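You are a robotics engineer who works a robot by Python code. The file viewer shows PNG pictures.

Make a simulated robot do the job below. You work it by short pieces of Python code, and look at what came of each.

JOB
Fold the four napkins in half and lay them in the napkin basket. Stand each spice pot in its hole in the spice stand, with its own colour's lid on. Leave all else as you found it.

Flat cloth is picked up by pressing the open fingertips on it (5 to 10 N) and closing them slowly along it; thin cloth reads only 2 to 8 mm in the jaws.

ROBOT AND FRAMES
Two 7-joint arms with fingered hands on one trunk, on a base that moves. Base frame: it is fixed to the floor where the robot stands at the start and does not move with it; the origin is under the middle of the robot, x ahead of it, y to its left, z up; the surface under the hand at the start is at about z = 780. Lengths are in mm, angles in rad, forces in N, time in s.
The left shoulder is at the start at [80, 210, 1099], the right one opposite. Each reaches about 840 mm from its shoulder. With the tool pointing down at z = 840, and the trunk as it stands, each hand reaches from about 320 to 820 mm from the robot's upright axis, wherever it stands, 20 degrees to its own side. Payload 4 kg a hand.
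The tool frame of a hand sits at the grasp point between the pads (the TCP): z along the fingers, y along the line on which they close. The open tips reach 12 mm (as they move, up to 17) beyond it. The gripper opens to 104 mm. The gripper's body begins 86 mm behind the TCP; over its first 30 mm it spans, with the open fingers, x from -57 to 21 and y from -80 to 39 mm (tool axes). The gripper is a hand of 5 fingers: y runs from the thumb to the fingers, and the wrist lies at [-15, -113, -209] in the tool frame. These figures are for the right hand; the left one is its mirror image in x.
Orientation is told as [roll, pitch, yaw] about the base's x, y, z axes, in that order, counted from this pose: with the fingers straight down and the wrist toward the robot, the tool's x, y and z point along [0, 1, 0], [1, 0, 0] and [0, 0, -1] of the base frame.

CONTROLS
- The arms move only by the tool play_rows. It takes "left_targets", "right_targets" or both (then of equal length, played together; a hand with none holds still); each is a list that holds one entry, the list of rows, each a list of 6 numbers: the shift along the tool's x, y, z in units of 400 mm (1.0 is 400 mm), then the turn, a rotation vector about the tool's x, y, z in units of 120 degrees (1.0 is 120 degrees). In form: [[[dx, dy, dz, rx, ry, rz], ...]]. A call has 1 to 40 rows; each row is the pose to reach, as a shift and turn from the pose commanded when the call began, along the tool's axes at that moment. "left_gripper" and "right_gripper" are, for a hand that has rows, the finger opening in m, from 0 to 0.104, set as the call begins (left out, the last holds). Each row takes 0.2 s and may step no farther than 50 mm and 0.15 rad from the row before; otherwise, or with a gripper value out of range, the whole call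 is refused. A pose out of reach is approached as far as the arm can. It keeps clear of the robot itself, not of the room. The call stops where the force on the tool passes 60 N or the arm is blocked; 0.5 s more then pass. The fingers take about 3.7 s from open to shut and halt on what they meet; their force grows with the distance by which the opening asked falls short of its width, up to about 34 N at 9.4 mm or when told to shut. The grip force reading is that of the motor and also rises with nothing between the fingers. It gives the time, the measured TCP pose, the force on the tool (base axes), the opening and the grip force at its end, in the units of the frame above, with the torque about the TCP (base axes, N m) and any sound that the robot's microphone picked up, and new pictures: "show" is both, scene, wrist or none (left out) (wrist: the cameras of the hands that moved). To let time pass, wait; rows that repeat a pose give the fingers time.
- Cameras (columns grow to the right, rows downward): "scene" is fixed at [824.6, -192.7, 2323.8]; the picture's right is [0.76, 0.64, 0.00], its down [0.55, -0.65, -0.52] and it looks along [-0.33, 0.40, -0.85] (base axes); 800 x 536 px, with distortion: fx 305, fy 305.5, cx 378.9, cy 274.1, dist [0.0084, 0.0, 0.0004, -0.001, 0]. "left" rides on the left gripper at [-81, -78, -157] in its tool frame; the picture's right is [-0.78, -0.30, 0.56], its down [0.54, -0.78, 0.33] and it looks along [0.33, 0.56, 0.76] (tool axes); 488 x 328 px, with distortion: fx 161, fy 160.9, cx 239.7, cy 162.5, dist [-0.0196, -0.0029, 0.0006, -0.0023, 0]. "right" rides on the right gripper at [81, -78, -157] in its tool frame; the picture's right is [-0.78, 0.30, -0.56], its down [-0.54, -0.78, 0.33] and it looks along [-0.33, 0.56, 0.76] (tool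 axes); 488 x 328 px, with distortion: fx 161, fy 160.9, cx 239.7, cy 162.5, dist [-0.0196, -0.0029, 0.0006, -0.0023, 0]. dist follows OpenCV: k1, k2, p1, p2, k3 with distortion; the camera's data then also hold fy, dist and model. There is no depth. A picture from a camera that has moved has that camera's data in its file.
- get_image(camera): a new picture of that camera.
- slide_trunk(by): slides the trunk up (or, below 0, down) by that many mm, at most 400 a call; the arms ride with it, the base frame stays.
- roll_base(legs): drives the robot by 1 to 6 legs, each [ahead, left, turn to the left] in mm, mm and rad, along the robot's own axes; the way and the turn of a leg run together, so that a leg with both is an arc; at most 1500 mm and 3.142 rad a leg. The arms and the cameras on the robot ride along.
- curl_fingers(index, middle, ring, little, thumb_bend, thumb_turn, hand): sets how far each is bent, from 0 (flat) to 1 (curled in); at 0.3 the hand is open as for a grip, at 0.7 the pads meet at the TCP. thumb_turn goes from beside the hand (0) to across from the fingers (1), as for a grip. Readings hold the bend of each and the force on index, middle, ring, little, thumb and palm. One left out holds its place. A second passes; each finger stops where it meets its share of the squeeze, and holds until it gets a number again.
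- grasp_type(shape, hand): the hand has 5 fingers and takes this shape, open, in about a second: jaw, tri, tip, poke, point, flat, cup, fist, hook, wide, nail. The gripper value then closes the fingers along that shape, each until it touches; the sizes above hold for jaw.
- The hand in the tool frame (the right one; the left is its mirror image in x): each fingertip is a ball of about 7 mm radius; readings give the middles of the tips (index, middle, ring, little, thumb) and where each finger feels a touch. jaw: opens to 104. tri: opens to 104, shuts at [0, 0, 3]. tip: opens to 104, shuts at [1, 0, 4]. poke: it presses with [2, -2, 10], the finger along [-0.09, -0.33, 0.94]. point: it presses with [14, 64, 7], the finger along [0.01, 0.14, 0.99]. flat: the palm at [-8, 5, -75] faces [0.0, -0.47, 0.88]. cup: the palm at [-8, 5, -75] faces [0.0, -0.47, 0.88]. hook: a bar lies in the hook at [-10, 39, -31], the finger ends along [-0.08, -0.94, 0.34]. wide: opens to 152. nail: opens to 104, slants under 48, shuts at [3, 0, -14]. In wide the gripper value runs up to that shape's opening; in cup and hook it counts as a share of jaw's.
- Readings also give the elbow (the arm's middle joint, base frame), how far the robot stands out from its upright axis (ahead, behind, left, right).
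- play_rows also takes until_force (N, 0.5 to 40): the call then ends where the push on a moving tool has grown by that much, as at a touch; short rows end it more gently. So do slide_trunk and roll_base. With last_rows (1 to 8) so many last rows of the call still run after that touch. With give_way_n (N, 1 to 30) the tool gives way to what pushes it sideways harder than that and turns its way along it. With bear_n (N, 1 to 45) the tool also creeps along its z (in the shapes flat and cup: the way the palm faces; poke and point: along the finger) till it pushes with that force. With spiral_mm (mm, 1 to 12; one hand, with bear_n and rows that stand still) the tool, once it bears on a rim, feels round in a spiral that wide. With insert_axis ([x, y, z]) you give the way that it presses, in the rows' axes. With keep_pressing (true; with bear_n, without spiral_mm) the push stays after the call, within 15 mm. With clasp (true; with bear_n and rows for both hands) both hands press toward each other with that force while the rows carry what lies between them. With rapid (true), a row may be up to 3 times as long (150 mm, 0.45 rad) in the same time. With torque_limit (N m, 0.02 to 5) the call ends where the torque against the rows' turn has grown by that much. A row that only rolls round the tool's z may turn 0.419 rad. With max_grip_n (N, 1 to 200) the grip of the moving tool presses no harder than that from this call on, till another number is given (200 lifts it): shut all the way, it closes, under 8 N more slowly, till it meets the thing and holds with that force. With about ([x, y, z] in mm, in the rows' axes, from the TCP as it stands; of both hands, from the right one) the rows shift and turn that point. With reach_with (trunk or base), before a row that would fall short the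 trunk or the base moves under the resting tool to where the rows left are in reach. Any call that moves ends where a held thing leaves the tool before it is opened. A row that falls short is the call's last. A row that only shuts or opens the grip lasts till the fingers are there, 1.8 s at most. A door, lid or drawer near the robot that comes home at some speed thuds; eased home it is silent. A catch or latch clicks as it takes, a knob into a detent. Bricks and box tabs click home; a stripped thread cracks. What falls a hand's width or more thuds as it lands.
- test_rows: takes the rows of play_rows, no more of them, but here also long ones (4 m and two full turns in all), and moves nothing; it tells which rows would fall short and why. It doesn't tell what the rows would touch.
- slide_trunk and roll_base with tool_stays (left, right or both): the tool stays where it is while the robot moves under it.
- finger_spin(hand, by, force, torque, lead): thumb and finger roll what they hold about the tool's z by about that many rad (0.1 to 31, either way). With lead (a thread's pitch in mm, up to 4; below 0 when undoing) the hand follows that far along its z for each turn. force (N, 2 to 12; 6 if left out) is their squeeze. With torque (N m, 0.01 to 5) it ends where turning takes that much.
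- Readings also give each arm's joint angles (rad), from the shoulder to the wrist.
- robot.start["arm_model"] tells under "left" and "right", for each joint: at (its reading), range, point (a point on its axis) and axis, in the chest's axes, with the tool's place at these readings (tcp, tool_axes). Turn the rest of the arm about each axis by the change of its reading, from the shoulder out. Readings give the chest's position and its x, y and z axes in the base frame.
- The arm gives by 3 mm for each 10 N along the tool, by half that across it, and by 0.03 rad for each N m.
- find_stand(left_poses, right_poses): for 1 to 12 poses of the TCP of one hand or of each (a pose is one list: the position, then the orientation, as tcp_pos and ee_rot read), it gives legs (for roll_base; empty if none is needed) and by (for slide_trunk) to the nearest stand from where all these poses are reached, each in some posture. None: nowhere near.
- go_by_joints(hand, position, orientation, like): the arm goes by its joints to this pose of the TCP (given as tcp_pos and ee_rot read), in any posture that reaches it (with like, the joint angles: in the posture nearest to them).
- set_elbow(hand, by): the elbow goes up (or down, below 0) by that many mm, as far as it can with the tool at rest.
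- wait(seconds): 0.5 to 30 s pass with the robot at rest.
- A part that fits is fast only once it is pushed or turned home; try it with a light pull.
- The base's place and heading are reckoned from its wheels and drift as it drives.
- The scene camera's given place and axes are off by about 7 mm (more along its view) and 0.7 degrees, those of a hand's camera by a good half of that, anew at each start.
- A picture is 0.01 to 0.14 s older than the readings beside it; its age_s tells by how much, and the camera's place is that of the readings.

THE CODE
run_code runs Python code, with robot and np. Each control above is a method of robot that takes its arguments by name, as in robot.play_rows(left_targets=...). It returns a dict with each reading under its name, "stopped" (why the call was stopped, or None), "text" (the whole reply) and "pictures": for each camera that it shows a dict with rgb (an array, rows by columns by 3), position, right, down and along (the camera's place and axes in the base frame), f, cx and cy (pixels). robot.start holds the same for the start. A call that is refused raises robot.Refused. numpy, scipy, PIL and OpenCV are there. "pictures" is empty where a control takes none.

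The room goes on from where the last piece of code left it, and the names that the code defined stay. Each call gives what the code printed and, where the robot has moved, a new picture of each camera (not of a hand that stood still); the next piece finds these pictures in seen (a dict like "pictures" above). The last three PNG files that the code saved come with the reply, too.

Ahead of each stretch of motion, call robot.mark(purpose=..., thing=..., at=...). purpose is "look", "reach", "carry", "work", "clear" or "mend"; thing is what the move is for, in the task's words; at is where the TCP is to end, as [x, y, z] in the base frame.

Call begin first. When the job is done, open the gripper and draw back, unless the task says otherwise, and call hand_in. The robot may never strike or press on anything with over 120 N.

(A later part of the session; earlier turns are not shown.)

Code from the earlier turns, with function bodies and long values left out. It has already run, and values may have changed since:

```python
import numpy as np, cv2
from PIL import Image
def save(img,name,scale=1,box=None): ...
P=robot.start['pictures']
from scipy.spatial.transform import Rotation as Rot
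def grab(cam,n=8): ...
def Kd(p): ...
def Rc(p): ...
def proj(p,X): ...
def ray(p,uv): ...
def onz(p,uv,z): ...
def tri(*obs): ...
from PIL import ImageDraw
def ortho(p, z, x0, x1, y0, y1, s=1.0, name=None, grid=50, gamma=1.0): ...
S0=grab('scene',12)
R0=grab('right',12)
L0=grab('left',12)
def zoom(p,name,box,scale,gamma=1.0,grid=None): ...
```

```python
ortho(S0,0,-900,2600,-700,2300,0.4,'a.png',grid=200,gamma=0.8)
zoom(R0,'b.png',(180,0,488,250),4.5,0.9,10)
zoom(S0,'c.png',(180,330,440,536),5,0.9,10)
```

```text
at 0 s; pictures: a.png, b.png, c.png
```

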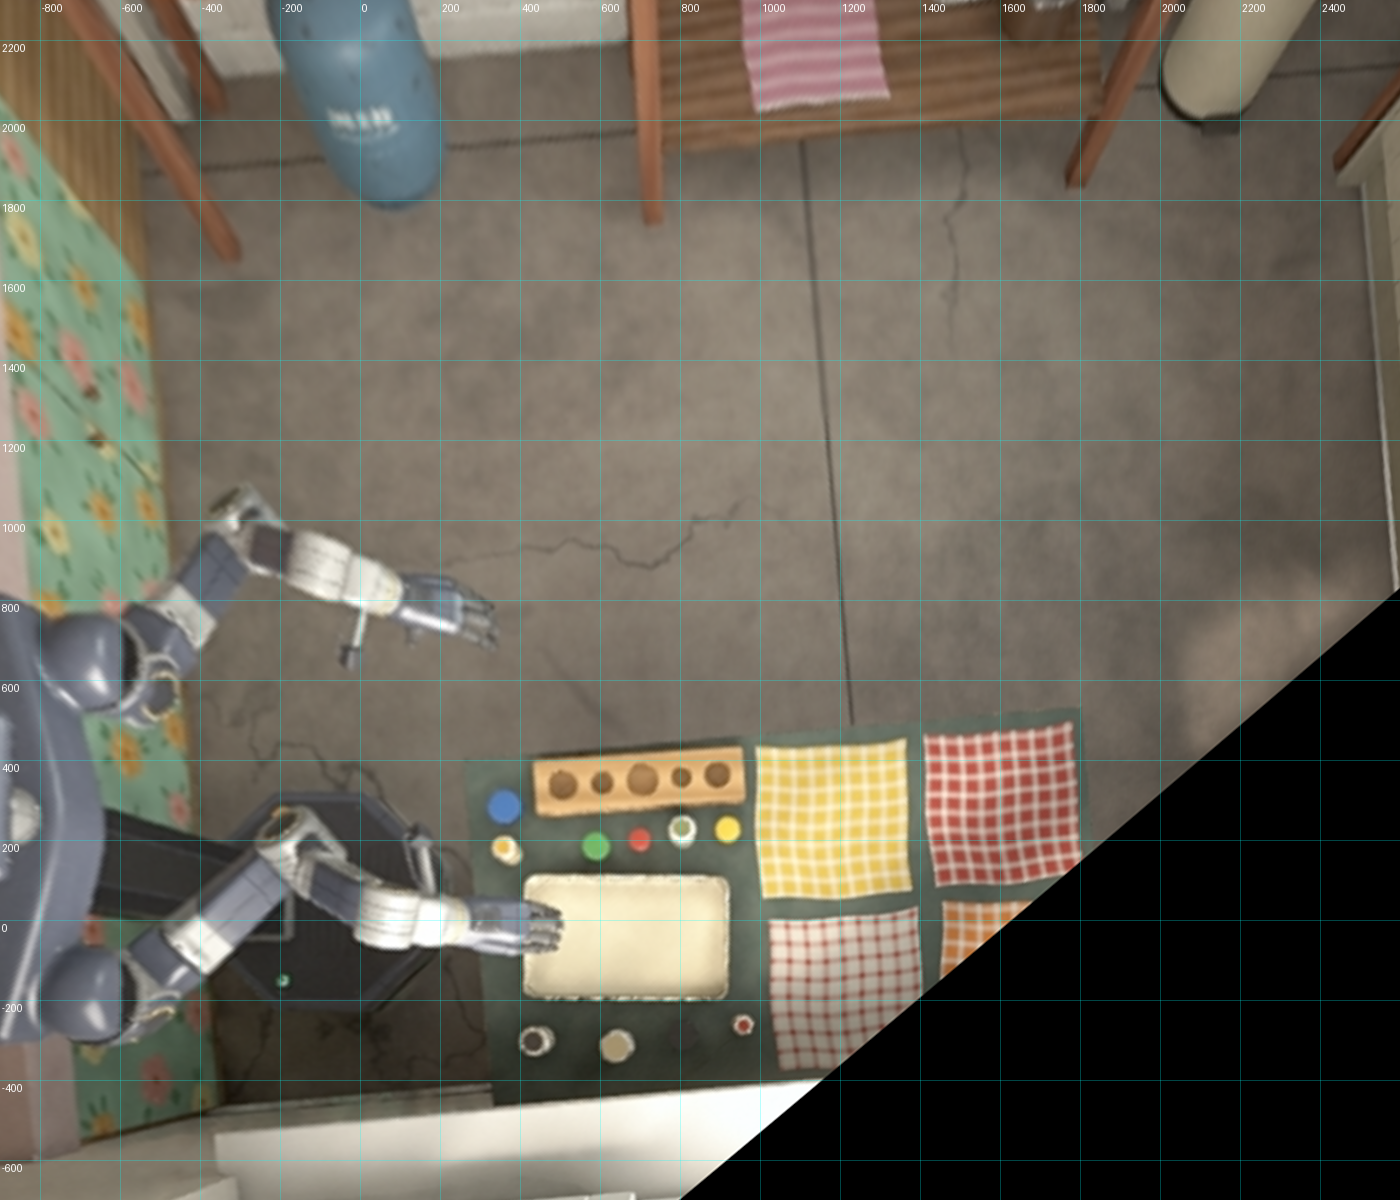

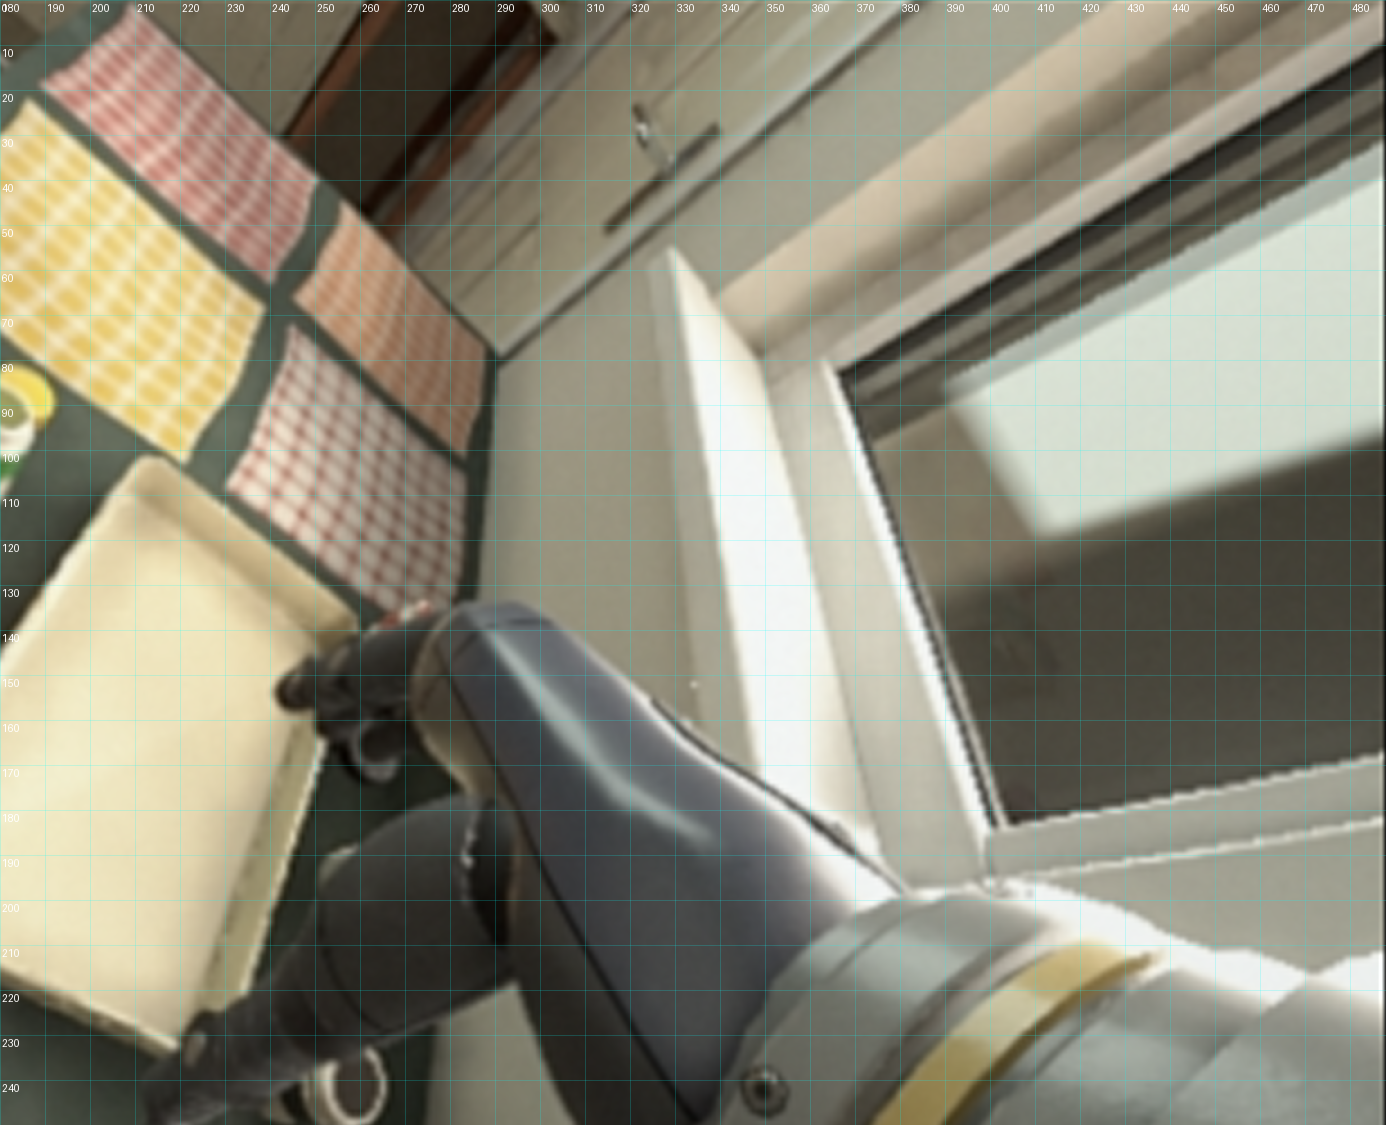

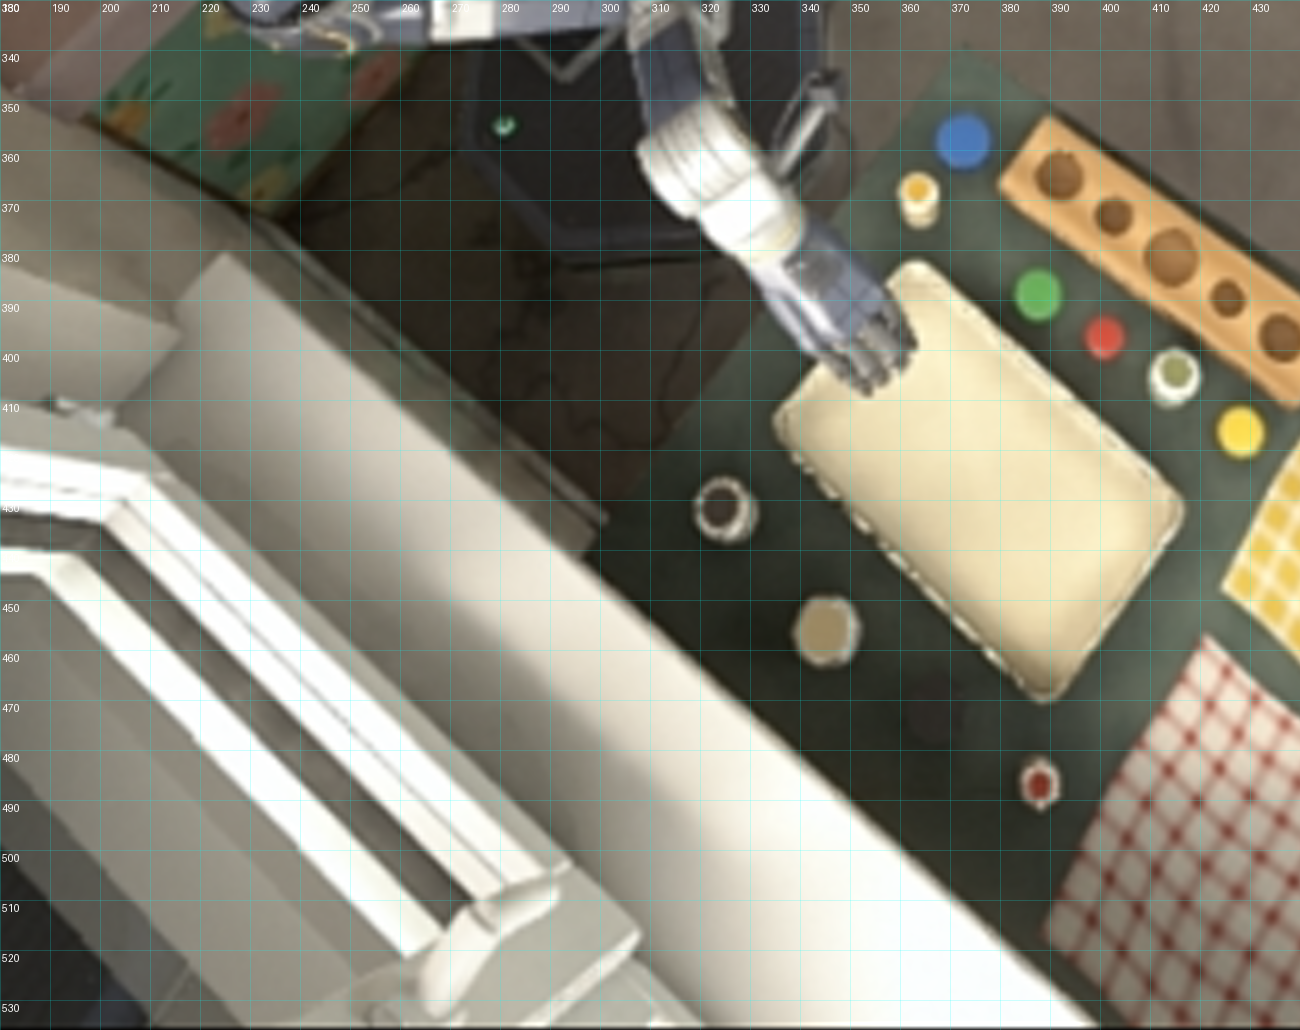

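```python
np.set_printoptions(precision=3,suppress=True,linewidth=160)
def plane(p,uv1,uv2):
    a,b=ray(p,[uv1,uv2]); n=np.cross(a,b); n/=np.linalg.norm(n); return n,n@p['position']
n,d=plane(S0,(225.5,380.5),(398,535))
for uv in [(329,55),(339,115),(349,170)]:
    v=ray(R0,uv)[0]; t=(d-n@R0['position'])/(n@v); print('sill',R0['position']+t*v)
print('table corner back',onz(R0,(270.2,285.3),780), onz(R0,(290,80),780))
print('near corner L',onz(L0,(360,194.5),780))
# stand corners
print(tri((R0,(97,163.5)),(L0,(360.7,101.7))))
print(tri((R0,(39,137.5)),(L0,(320.8,130.5))))
print(tri((R0,(220.7,102.7)),(L0,(316.2,12))))
print('yellow pot',tri((R0,(108.5,201)),(L0,(426.7,80.8))))
print('green pot',tri((R0,(180,90)),(L0,(304,31))))
print('green lid',tri((R0,(150.3,145)),(L0,(353,68.2))))
print('red lid',tri((R0,(163.3,122)),(L0,(328,57.8))))
print('blue lid',tri((R0,(60.5,189)),(L0,(376.2,133))))
for k in ['left','right']:
    print(k, robot.start[k+'_joint angles'])
```

```text
sill [1327.262 -280.913 1026.313]
sill [ 950.541 -313.894 1026.299]
sill [ 762.992 -329.965 1029.714]
table corner back [ 512.235 -396.712  780.   ] [1497.068 -296.849  780.   ]
near corner L [453.097 190.089 780.   ]
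(array([590.   ,  90.386, 808.993]), [array([ 0.2, -1.2]), array([1.1, 0.5])])
(array([582.902, 176.495, 812.746]), [array([ 0.1, -0.9]), array([0.7, 0.4])])
(array([947.454, -35.524, 788.914]), [array([ 0.1, -0.5]), array([0.4, 0.3])])
yellow pot (array([538.288,  30.737, 845.646]), [array([ 0.1, -0.6]), array([0.8, 0.2])])
green pot (array([818.538,  64.512, 851.825]), [array([ 0.1, -0.7]), array([0.5, 0.3])])
green lid (array([678.802,  43.796, 797.096]), [array([ 0.1, -0.5]), array([0.5, 0.2])])
red lid (array([749.398,  55.126, 798.391]), [array([ 0.1, -0.8]), array([0.7, 0.3])])
blue lid (array([529.688, 106.726, 792.26 ]), [array([ 0.1, -0.4]), array([0.3, 0.1])])
left [1.115, 1.215, -0.927, 1.888, 1.028, -1.698, 0.435]
right [-0.759, 1.339, 0.77, 1.468, -0.885, -1.705, -0.328]
at 0 s; pictures: none, as the robot has not moved
```

```python
from scipy.spatial.transform import Slerp
from scipy.interpolate import PchipInterpolator
RB=np.array([[0,1,0],[1,0,0],[0,0,-1.]]).T
def rpy2R(e): return Rot.from_euler('xyz',e).as_matrix()@RB
def R2rpy(R): return Rot.from_matrix(R@RB.T).as_euler('xyz')
ST=dict(robot.start)
def upd(r):
    ST.update({k:v for k,v in r.items() if k!='pictures'}); return r
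def cur(h): return np.array(ST[h+'_tcp_pos'],float),rpy2R(ST[h+'_ee_rot'])
def rel_rows(h,poses,start=None):
    p0,R0_=start if start is not None else cur(h)
    return [list(map(float,np.r_[R0_.T@(p-p0)/400,Rot.from_matrix(R0_.T@R).as_rotvec()/(2*np.pi/3)])) for p,R in poses]
def dense(start,wps,m=400):
    # smooth curve through way points (pos,R)
    ps=np.array([start[0]]+[np.array(w[0],float) for w in wps]); Rs=[start[1]]+[w[1] for w in wps]
    d=[max(np.linalg.norm(ps[i+1]-ps[i]),300*Rot.from_matrix(Rs[i].T@Rs[i+1]).magnitude(),1e-3) for i in range(len(wps))]
    return ps,Rs,np.array(d)
def plan(paths,step=36,n=None,ease=True):
    # paths: {hand:[(pos,R),...]} same number of way points; returns {hand:[(pos,R) per row]}
    D={h:dense(cur(h),w) for h,w in paths.items()}
    d=np.max([v[2] for v in D.values()],0); t=np.r_[0,np.cumsum(d)]; T=t[-1]
    if n is None: n=max(2,int(np.ceil(T/step))+(2 if ease else 0))
    while True:
        w=np.ones(n)
        if ease and n>=5: w[0]=.55;w[-1]=.3;w[-2]=.7
        s=np.minimum(np.cumsum(w)/w.sum()*T,T)
        out={};ok=True
        for h,(ps,Rs,_) in D.items():
            P_=PchipInterpolator(t,ps)(s) if len(t)>2 else ps[0]+np.outer(s/T,ps[1]-ps[0])
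            Q=Slerp(t,Rot.from_matrix(Rs))(s).as_matrix()
            out[h]=list(zip(P_,Q))
            pp=np.r_[[ps[0]],P_]; QQ=[Rs[0]]+list(Q)
            if np.linalg.norm(np.diff(pp,axis=0),axis=1).max()>48 or max(Rot.from_matrix(QQ[i].T@QQ[i+1]).magnitude() for i in range(n))>0.14: ok=False
        if ok: return out
        n+=1
def brief(r,hands=('left','right')):
    print('t',r.get('time_s'),'stopped:',r.get('stopped'),'base',r.get('robot x, y, heading'),'chest z',r.get('chest position',[0,0,0])[2])
    for h in hands:
        if h+'_tcp_pos' in r:
            print(' ',h,r[h+'_tcp_pos'],r[h+'_ee_rot'],'F',r[h+'_ft_force'],'open',r[h+'_opening'],'grip',r[h+'_gripper_force'],'ff',r.get(h+'_finger forces'),'elb',r.get(h+'_elbow'))
    keys=set(r.keys())
    for l in r['text'].split('\n'):
        k=l.split(':')[0]
        if k not in robot.start and l.strip(): print('  >>',l)
def play(rows,grip=None,test=False,quiet=False,**kw):
    a={h+'_targets':[rel_rows(h,p)] for h,p in rows.items()}
    if test:
        r=robot.test_rows(**a); print(r['text']); return r
    for h,g in (grip or {}).items(): a[h+'_gripper']=g/1000
    r=upd(robot.play_rows(**a,**kw))
    if not quiet: brief(r,rows.keys())
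    return r
def go(paths,grip=None,step=36,n=None,test=False,ease=True,**kw):
    return play(plan(paths,step,n,ease),grip,test,**kw)
def leg(a,b):
    dx,dy=b[0]-a[0],b[1]-a[1]; c,s=np.cos(a[2]),np.sin(a[2]); f,l=c*dx+s*dy,-s*dx+c*dy; th=b[2]-a[2]
    if abs(th)<1e-6: return [float(f),float(l),0.]
    M=np.array([[np.sin(th),-(1-np.cos(th))],[1-np.cos(th),np.sin(th)]])/th
    v=np.linalg.solve(M,[f,l]); return [float(v[0]),float(v[1]),float(th)]
def legpath(a,lg,n=30):
    o=[];x,y,h=a
    for i in range(n):
        hm=h+lg[2]/n/2; x+=(np.cos(hm)*lg[0]-np.sin(hm)*lg[1])/n; y+=(np.sin(hm)*lg[0]+np.cos(hm)*lg[1])/n; h+=lg[2]/n; o.append((x,y,h))
    return np.array(o)
TH=0.082;A0=np.array([455,191.]);eU=np.array([np.cos(TH),np.sin(TH)]);eV=np.array([-np.sin(TH),np.cos(TH)])
def UV(p): q=np.array(p)[...,:2]-A0; return np.stack([q@eU,q@eV],-1)
def XY(u,v): return A0+u*eU+v*eV
HD=TH-np.pi/2
a=ST['robot x, y, heading']; m=(170,470,-0.6); f=(*XY(440,295),HD)
for s_,e_ in [(a,m),(m,f)]:
    lg=leg(s_,e_); pth=legpath(s_,lg); uv=UV(pth)
    dist=np.hypot(np.maximum(-uv[:,0],0),np.maximum(uv[:,1],0))
    print(lg,pth[-1],dist.min(),pth[:,0].min(), dist[::4])
# check rpy convention with camera
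p,R=cur('right'); print(p+R@np.array([81,-78,-157]),R0['position'])
print(UV([[945,215],[1195,230],[1205,-24],[955,-37],[730,-108],[965,-72],[1232,-298]]))
print(robot.find_stand(left_poses=[[*XY(700,-430),790,0,0,HD]],right_poses=[[*XY(510,-430),790,0,0,HD]])['text'])
```

```text
[24.088021797641797, 505.37099751343254, -0.602] [170.003 470.008  -0.6  ] 392.77344709947414 1.63823381873772 [465.997 453.404 435.539 416.791 403.039 394.917 392.828 396.88 ]
[317.5865048412032, 651.564361356956, -0.8887963267948965] [869.384 521.05   -1.489] 294.9997657000044 191.17522220943943 [392.521 374.652 369.872 376.426 375.543 363.247 339.711 305.263]
[ 506.253  -13.67  1170.017] [ 506.6  -14.2 1169.7]
[[ 490.319  -16.216]
 [ 740.708  -21.743]
 [ 729.87  -275.709]
 [ 479.645 -268.188]
 [ 249.585 -320.52 ]
 [ 486.745 -303.889]
 [ 734.336 -551.   ]]
legs: [[975.0, 450.0, 0.0], [0.0, 0.0, -1.571]]
by: -100.0
at 0 s; pictures: scene
```

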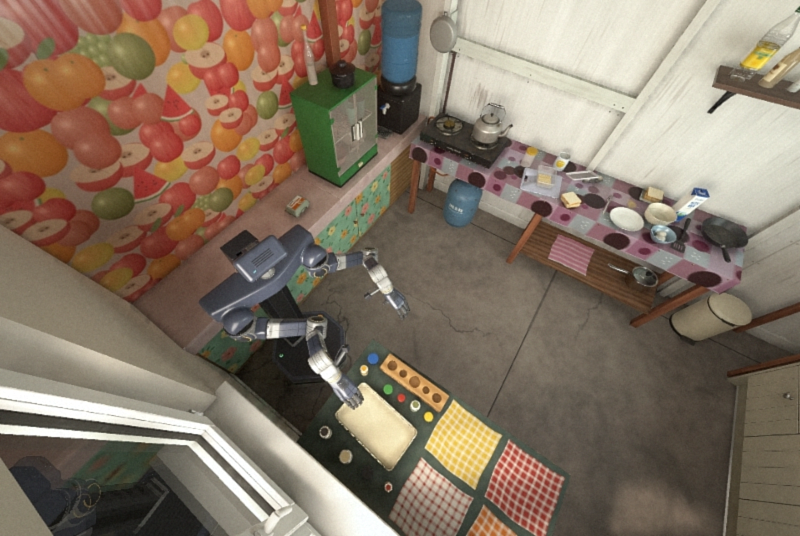

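```python
robot.mark(purpose='reach',thing='yellow napkin (drive to the long side of the table)',at=[1160.,85.,968.])
r=upd(robot.roll_base(legs=[leg(ST['robot x, y, heading'],m)])); brief(r)
R1=grab('right',8);L1=grab('left',8);S1=grab('scene',8)
zoom(R1,'a.png',(0,0,488,328),3,0.7);zoom(L1,'b.png',(0,0,488,328),3,0.6)
```

```text
t 3.6 stopped: None base [171.6, 466.6, -0.612] chest z 1098.8
  left [746.0, 446.2, 968.0] [-0.004, 0.002, -0.611] F [0.1, -1.0, 0.1] open 103.7 grip 0.0 ff [0.0, 0.1, 0.0, 0.0, 0.1, 0.0] elb [591.0, 741.0, 983.0]
  right [596.8, 55.9, 1012.8] [-0.002, 0.002, -0.606] F [-2.0, -0.4, -0.2] open 103.7 grip 0.0 ff [0.0, 0.0, 0.0, 0.0, 0.0, 0.0] elb [400.0, 306.0, 1016.0]
at 4 s; pictures: scene, right, left, a.png, b.png
```

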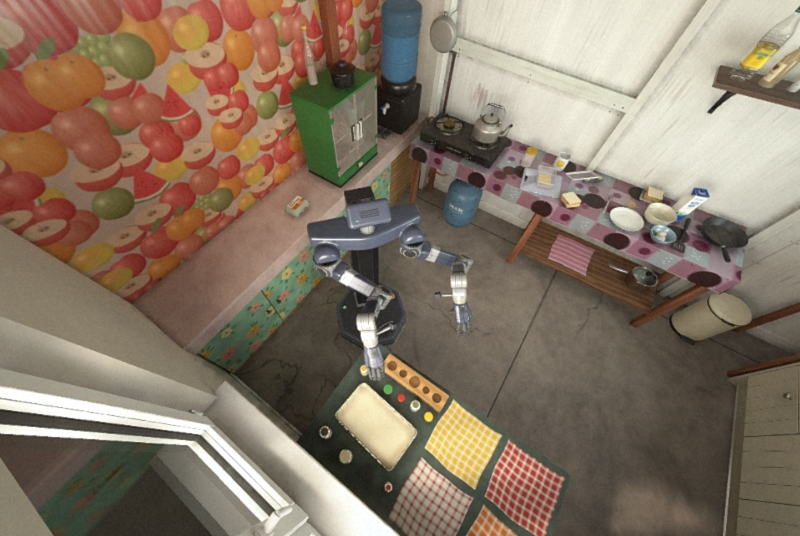

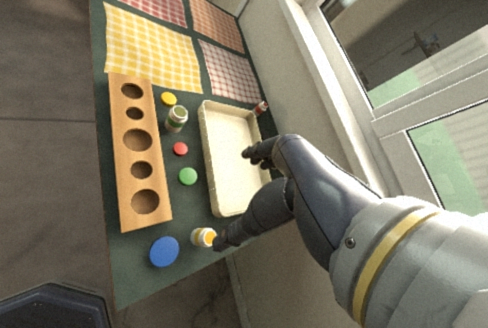

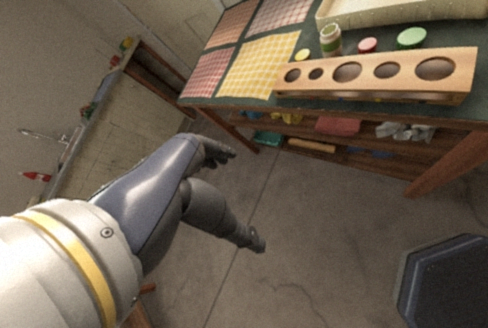

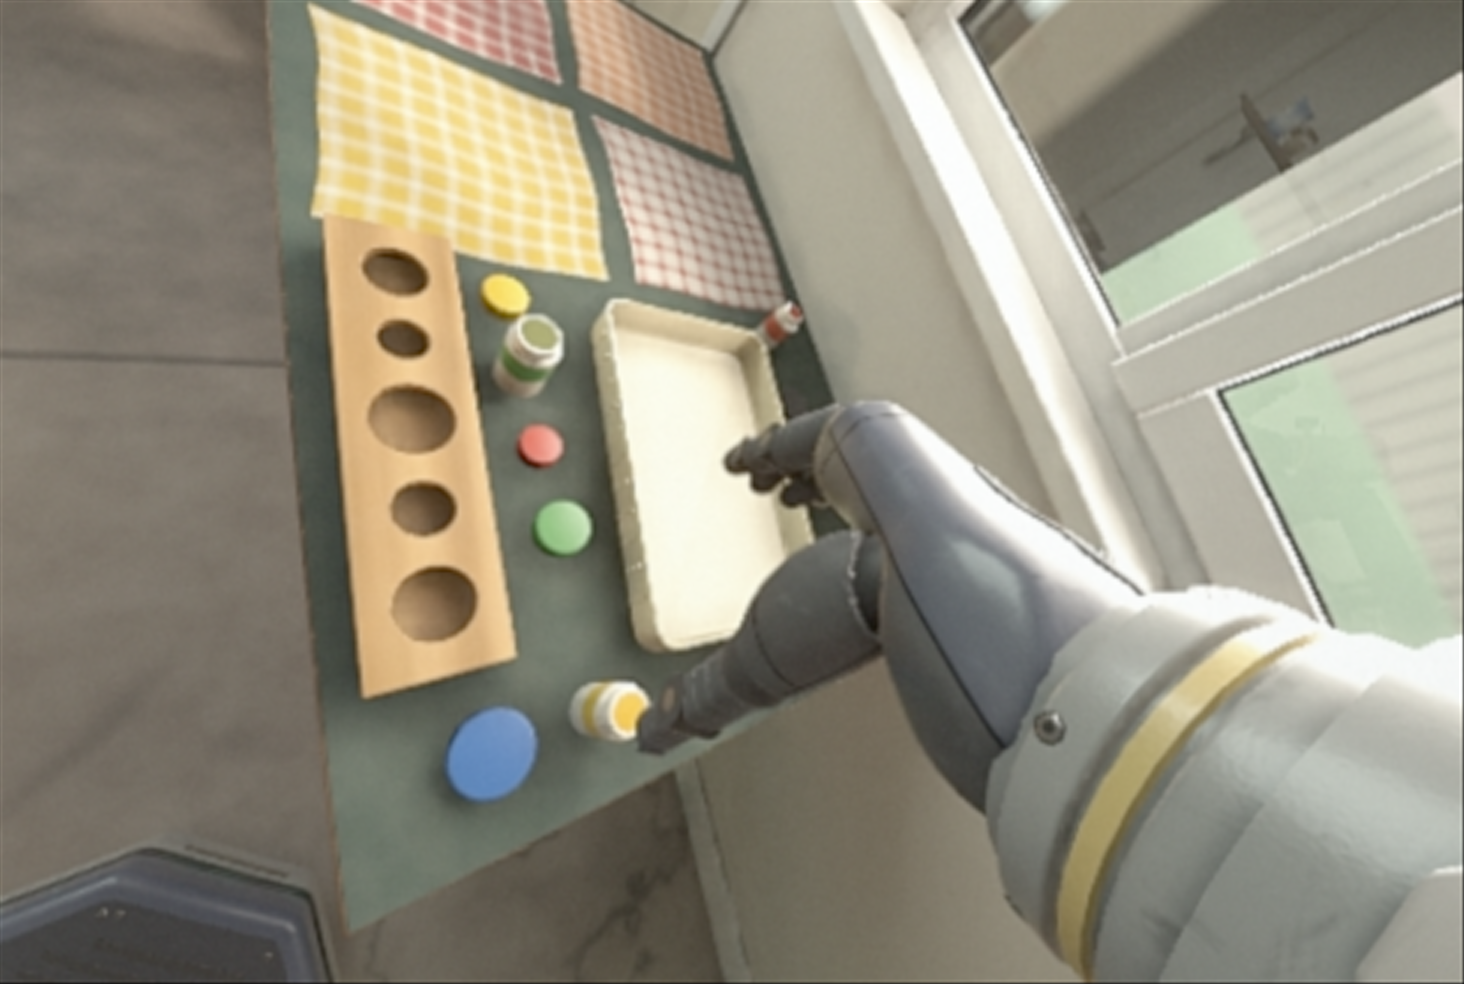

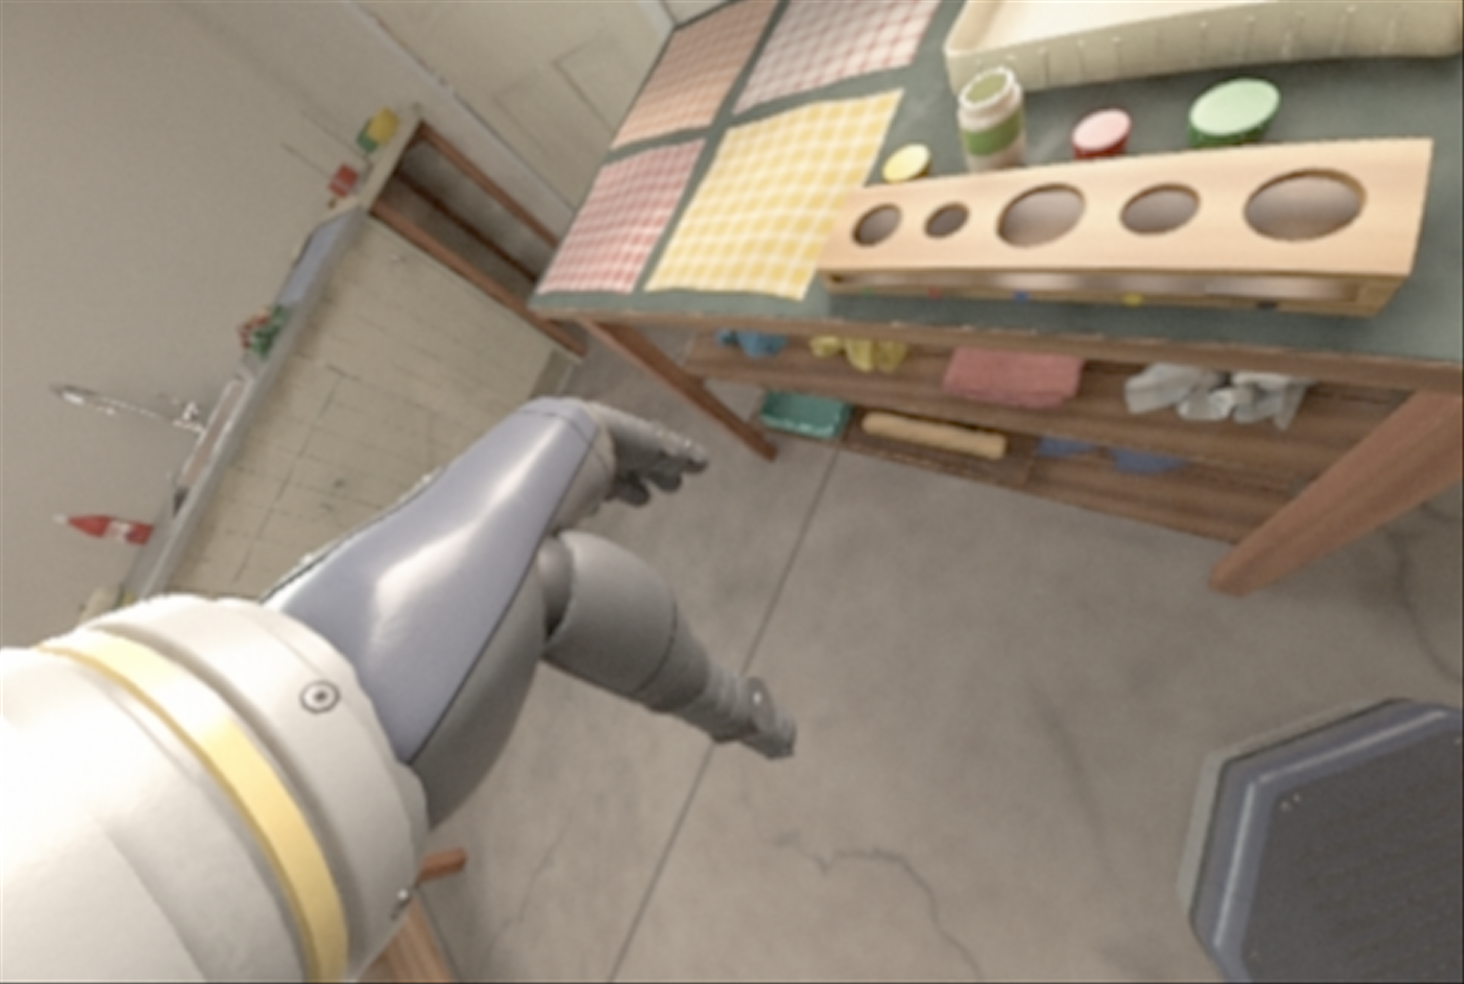

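```python
f=(*XY(560,305),HD)
a=ST['robot x, y, heading']; lg=leg(a,f); pth=legpath(a,lg); uv=UV(pth)
dist=np.hypot(np.maximum(-uv[:,0],0),np.maximum(uv[:,1],0)); print(lg,dist.min())
r=upd(robot.roll_base(legs=[lg])); brief(r); print(r['stands out'])
R2=grab('right',8);L2=grab('left',8);S2=grab('scene',8)
ortho(R2,783,430,1550,-420,300,1.2,'a.png',gamma=0.8)
ortho(L2,783,430,1550,-420,300,1.2,'b.png',gamma=0.8)
```

```text
[352.7795678484204, 769.7821007774442, -0.8767963267948965] 305.0002531771805
t 8.2 stopped: None base [980.3, 547.0, -1.494] chest z 1098.9
  left [1327.8, 89.3, 969.2] [-0.002, 0.002, -1.496] F [-0.3, 0.3, -0.8] open 103.7 grip 0.1 ff [0.1, 0.2, 0.1, 0.0, 0.0, 0.0] elb [1460.0, 395.0, 983.0]
  right [931.8, -42.6, 1013.3] [0.002, 0.002, -1.491] F [-1.9, 1.0, -0.7] open 103.7 grip 0.0 ff [0.0, 0.0, 0.1, 0.1, 0.0, 0.0] elb [1002.0, 267.0, 1016.0]
  >> cut short: leg 1
[660.0, 270.0, 540.0, 300.0]
at 8 s; pictures: scene, right, left, a.png, b.png
```

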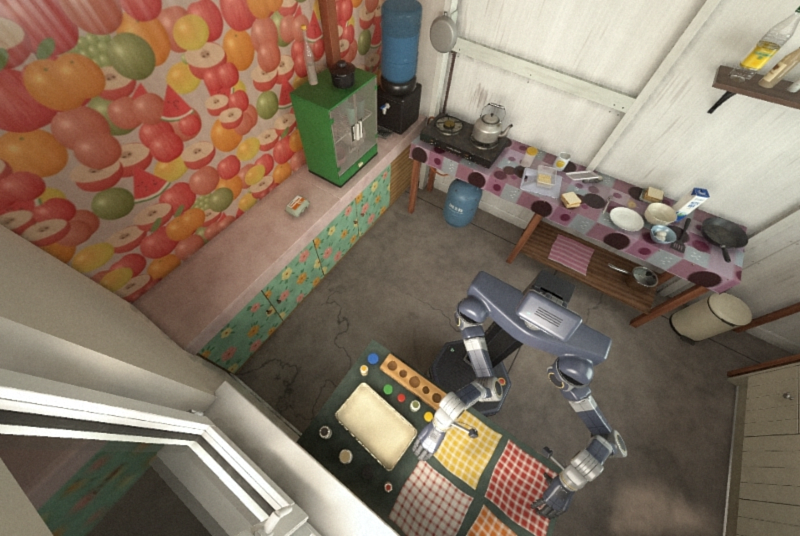

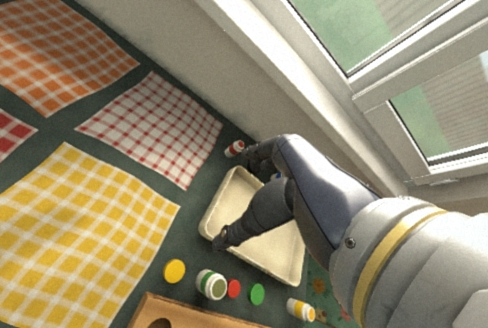

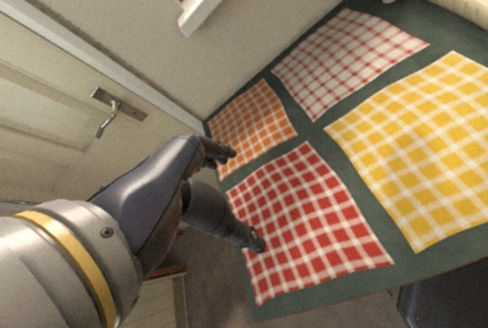

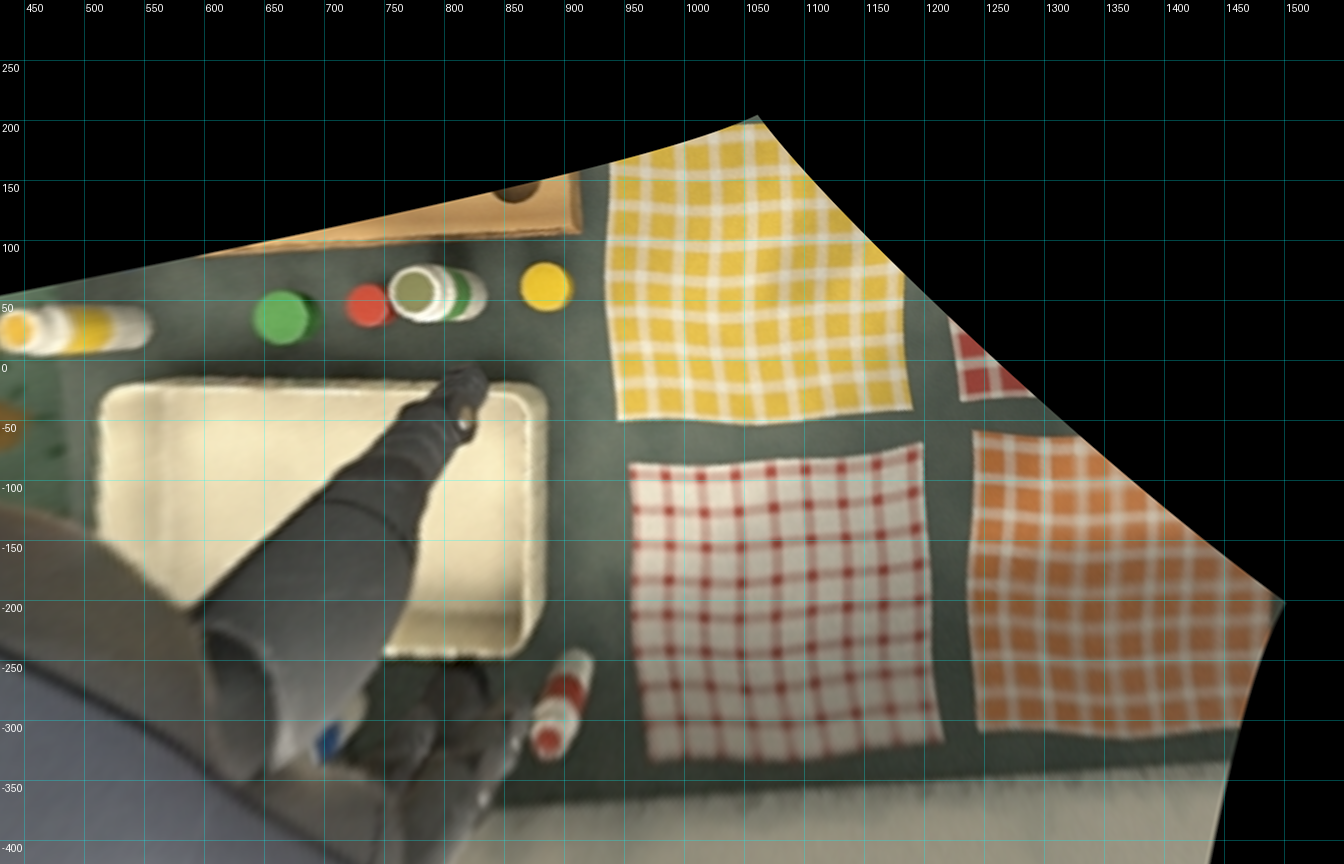

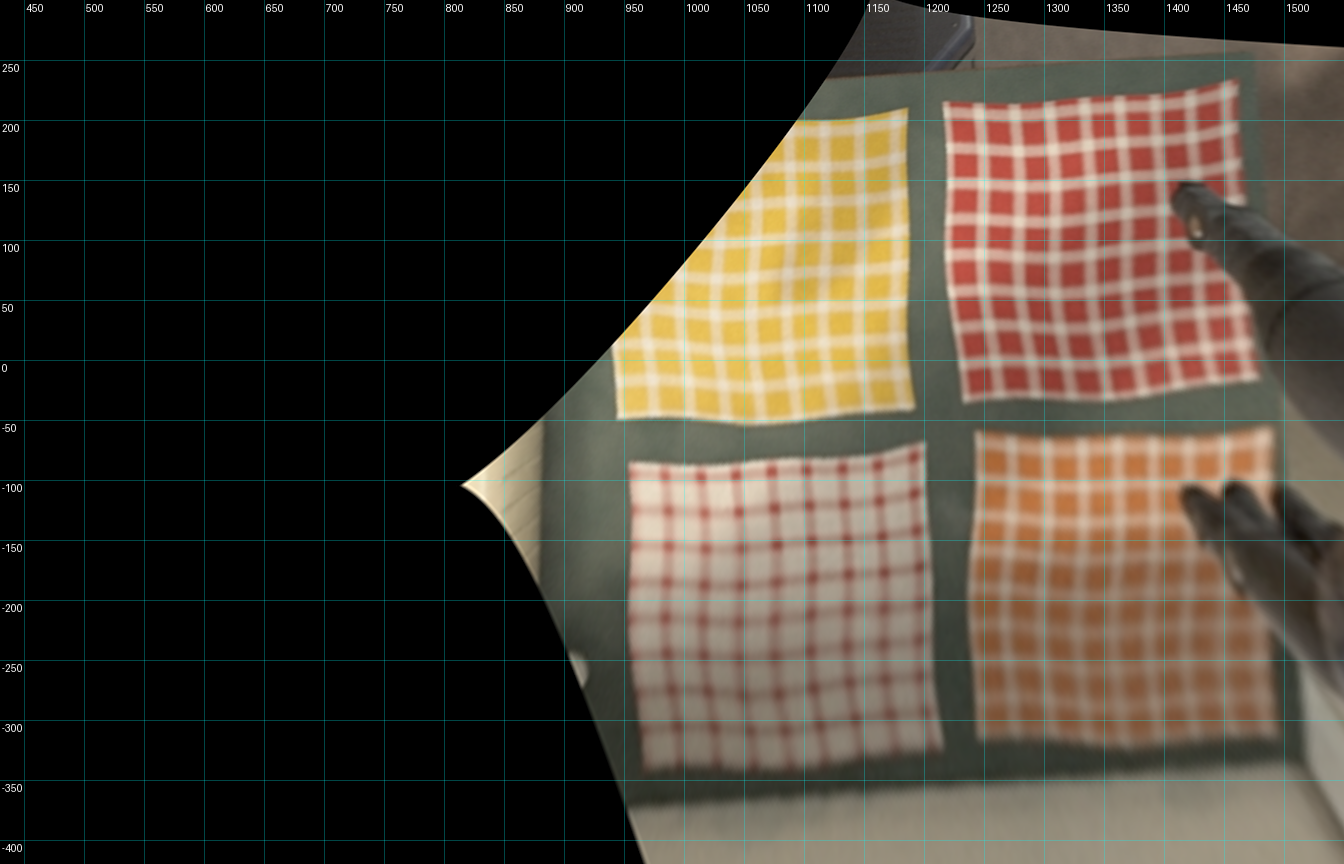

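```python
print(r['text'][:400])
def HR(h,yaw,out_roll=0.06,out_yaw=0.08,pitch=0.):
    s=1 if h=='right' else -1
    return rpy2R([s*out_roll,pitch,yaw+s*out_yaw])
def pair(c,ang,half,z,**k):
    # c centre xy, ang = direction of the fold line (towards the robot's left)
    e=np.array([np.cos(ang),np.sin(ang)]); yaw=ang-np.pi/2
    return {'left':(np.r_[np.array(c)+half*e,z],HR('left',yaw,**k)),'right':(np.r_[np.array(c)-half*e,z],HR('right',yaw,**k))}
def seq(*prs): return {h:[p[h] for p in prs] for h in ('left','right')}
c=(1061,78.3);ang=0.025
for k in [dict(out_roll=0,out_yaw=0),dict(out_roll=0.06,out_yaw=0.08),dict(out_roll=0.1,out_yaw=0.15)]:
    print(k); go(seq(pair(c,ang,96,880,**k),pair(c,ang,96,795,**k)),test=True)
```

```text
time_s: 8.2
left_tcp_pos: [1327.8, 89.3, 969.2]
left_ee_rot: [-0.002, 0.002, -1.496]
left_ft_force: [-0.3, 0.3, -0.8]
left_wrist_torque: [0.04, 0.15, 0.19]
left_opening: 103.7
left_gripper_force: 0.1
left_shape: jaw
left_bend: [0.3, 0.3, 0.3, 0.3, 0.3, 0.97]
left_finger forces: [0.1, 0.2, 0.1, 0.0, 0.0, 0.0]
left_fingertips: [[-5.0, 57.6, 2.6], [11.2, 59.0, 4.9], [28.2, 60.1, 0.2], [42.4, 56.7, -1
{'out_roll': 0, 'out_yaw': 0}
every row is in reach
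left fingertips at the last pose, as now bent (base frame): [[1153.0, 23.0, 792.0], [1170.0, 22.0, 791.0], [1187.0, 22.0, 795.0], [1202.0, 25.0, 814.0], [1156.0, 140.0, 793.0]]
right fingertips at the last pose, as now bent (base frame): [[972.0, 18.0, 792.0], [955.0, 17.0, 791.0], [938.0, 16.0, 795.0], [923.0, 18.0, 814.0], [963.0, 135.0, 793.0]]
{'out_roll': 0.06, 'out_yaw': 0.08}
every row is in reach
left fingertips at the last pose, as now bent (base frame): [[1148.0, 23.0, 792.0], [1165.0, 21.0, 790.0], [1182.0, 19.0, 793.0], [1198.0, 21.0, 812.0], [1160.0, 140.0, 793.0]]
right fingertips at the last pose, as now bent (base frame): [[977.0, 19.0, 793.0], [960.0, 16.0, 791.0], [943.0, 15.0, 794.0], [927.0, 15.0, 812.0], [959.0, 135.0, 793.0]]
{'out_roll': 0.1, 'out_yaw': 0.15}
every row is in reach
left fingertips at the last pose, as now bent (base frame): [[1144.0, 24.0, 793.0], [1160.0, 21.0, 790.0], [1177.0, 18.0, 792.0], [1194.0, 19.0, 810.0], [1164.0, 139.0, 793.0]]
right fingertips at the last pose, as now bent (base frame): [[981.0, 20.0, 793.0], [965.0, 16.0, 790.0], [948.0, 13.0, 792.0], [931.0, 12.0, 810.0], [955.0, 134.0, 793.0]]
at 8 s; pictures: scene
```

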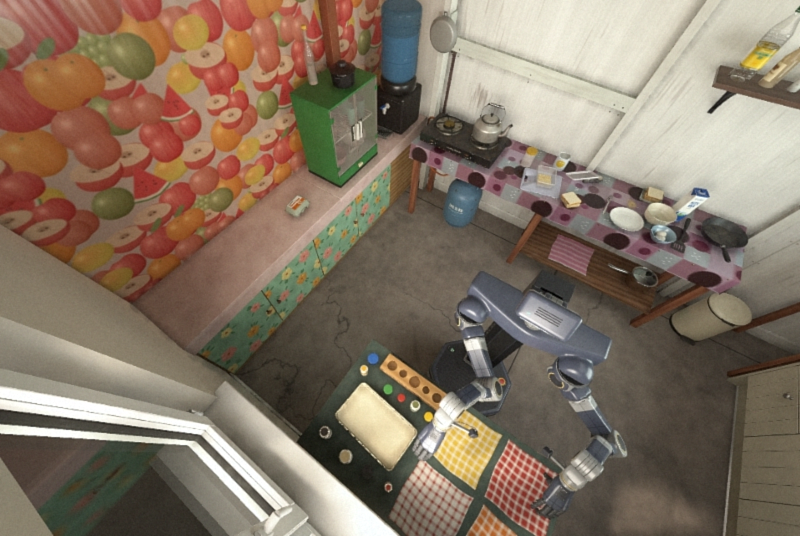

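```python
K=dict(out_roll=0.07,out_yaw=0.10)
robot.mark(purpose='reach',thing='yellow napkin',at=[1157.,81.,797.])
r=go(seq(pair(c,ang,104,900,**K),pair(c,ang,96,825,**K)),grip={'left':44,'right':44},step=30)
print(r['left_fingertips'],r['right_fingertips'],r['left_joint angles'],r['right_joint angles'])
R3=grab('right',6);L3=grab('left',6);S3=grab('scene',6)
ortho(R3,783,850,1300,-120,260,2,'a.png',gamma=0.8)
ortho(L3,783,850,1300,-120,260,2,'b.png',gamma=0.8)
zoom(S3,'c.png',(380,330,620,520),5,0.9)
```

```text
t 11.5 stopped: None base [980.5, 546.9, -1.494] chest z 1098.3
  left [1157.3, 80.6, 824.8] [-0.07, 0.002, -1.646] F [1.3, 0.3, 0.2] open 43.7 grip 0.1 ff [0.0, 0.0, 0.0, 0.0, 0.0, 0.1] elb [1401.0, 371.0, 907.0]
  right [965.2, 76.1, 825.6] [0.07, 0.002, -1.449] F [-0.9, 0.6, -1.0] open 43.5 grip 0.1 ff [0.1, 0.0, 0.0, 0.0, 0.0, 0.0] elb [960.0, 429.0, 860.0]
  >> left joints allow a turn about the tool's z of: [3.665, -0.873]
  >> right joints allow a turn about the tool's z of: [3.142, -1.222]
[[-6.1, 29.4, 4.2], [11.4, 29.2, 4.5], [26.9, 30.1, -0.3], [42.7, 32.5, -12.2], [-0.1, -29.1, 3.3]] [[5.4, 28.5, 4.2], [-10.2, 29.0, 4.1], [-26.9, 30.5, -0.3], [-42.6, 31.9, -11.8], [-0.2, -28.5, 2.8]] [0.908, 0.894, -1.375, 1.977, 0.607, -1.429, 0.696] [-1.278, 0.681, 1.114, 1.941, -0.545, -1.517, -0.152]
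at 12 s; pictures: scene, right, left, a.png, b.png, c.png
```

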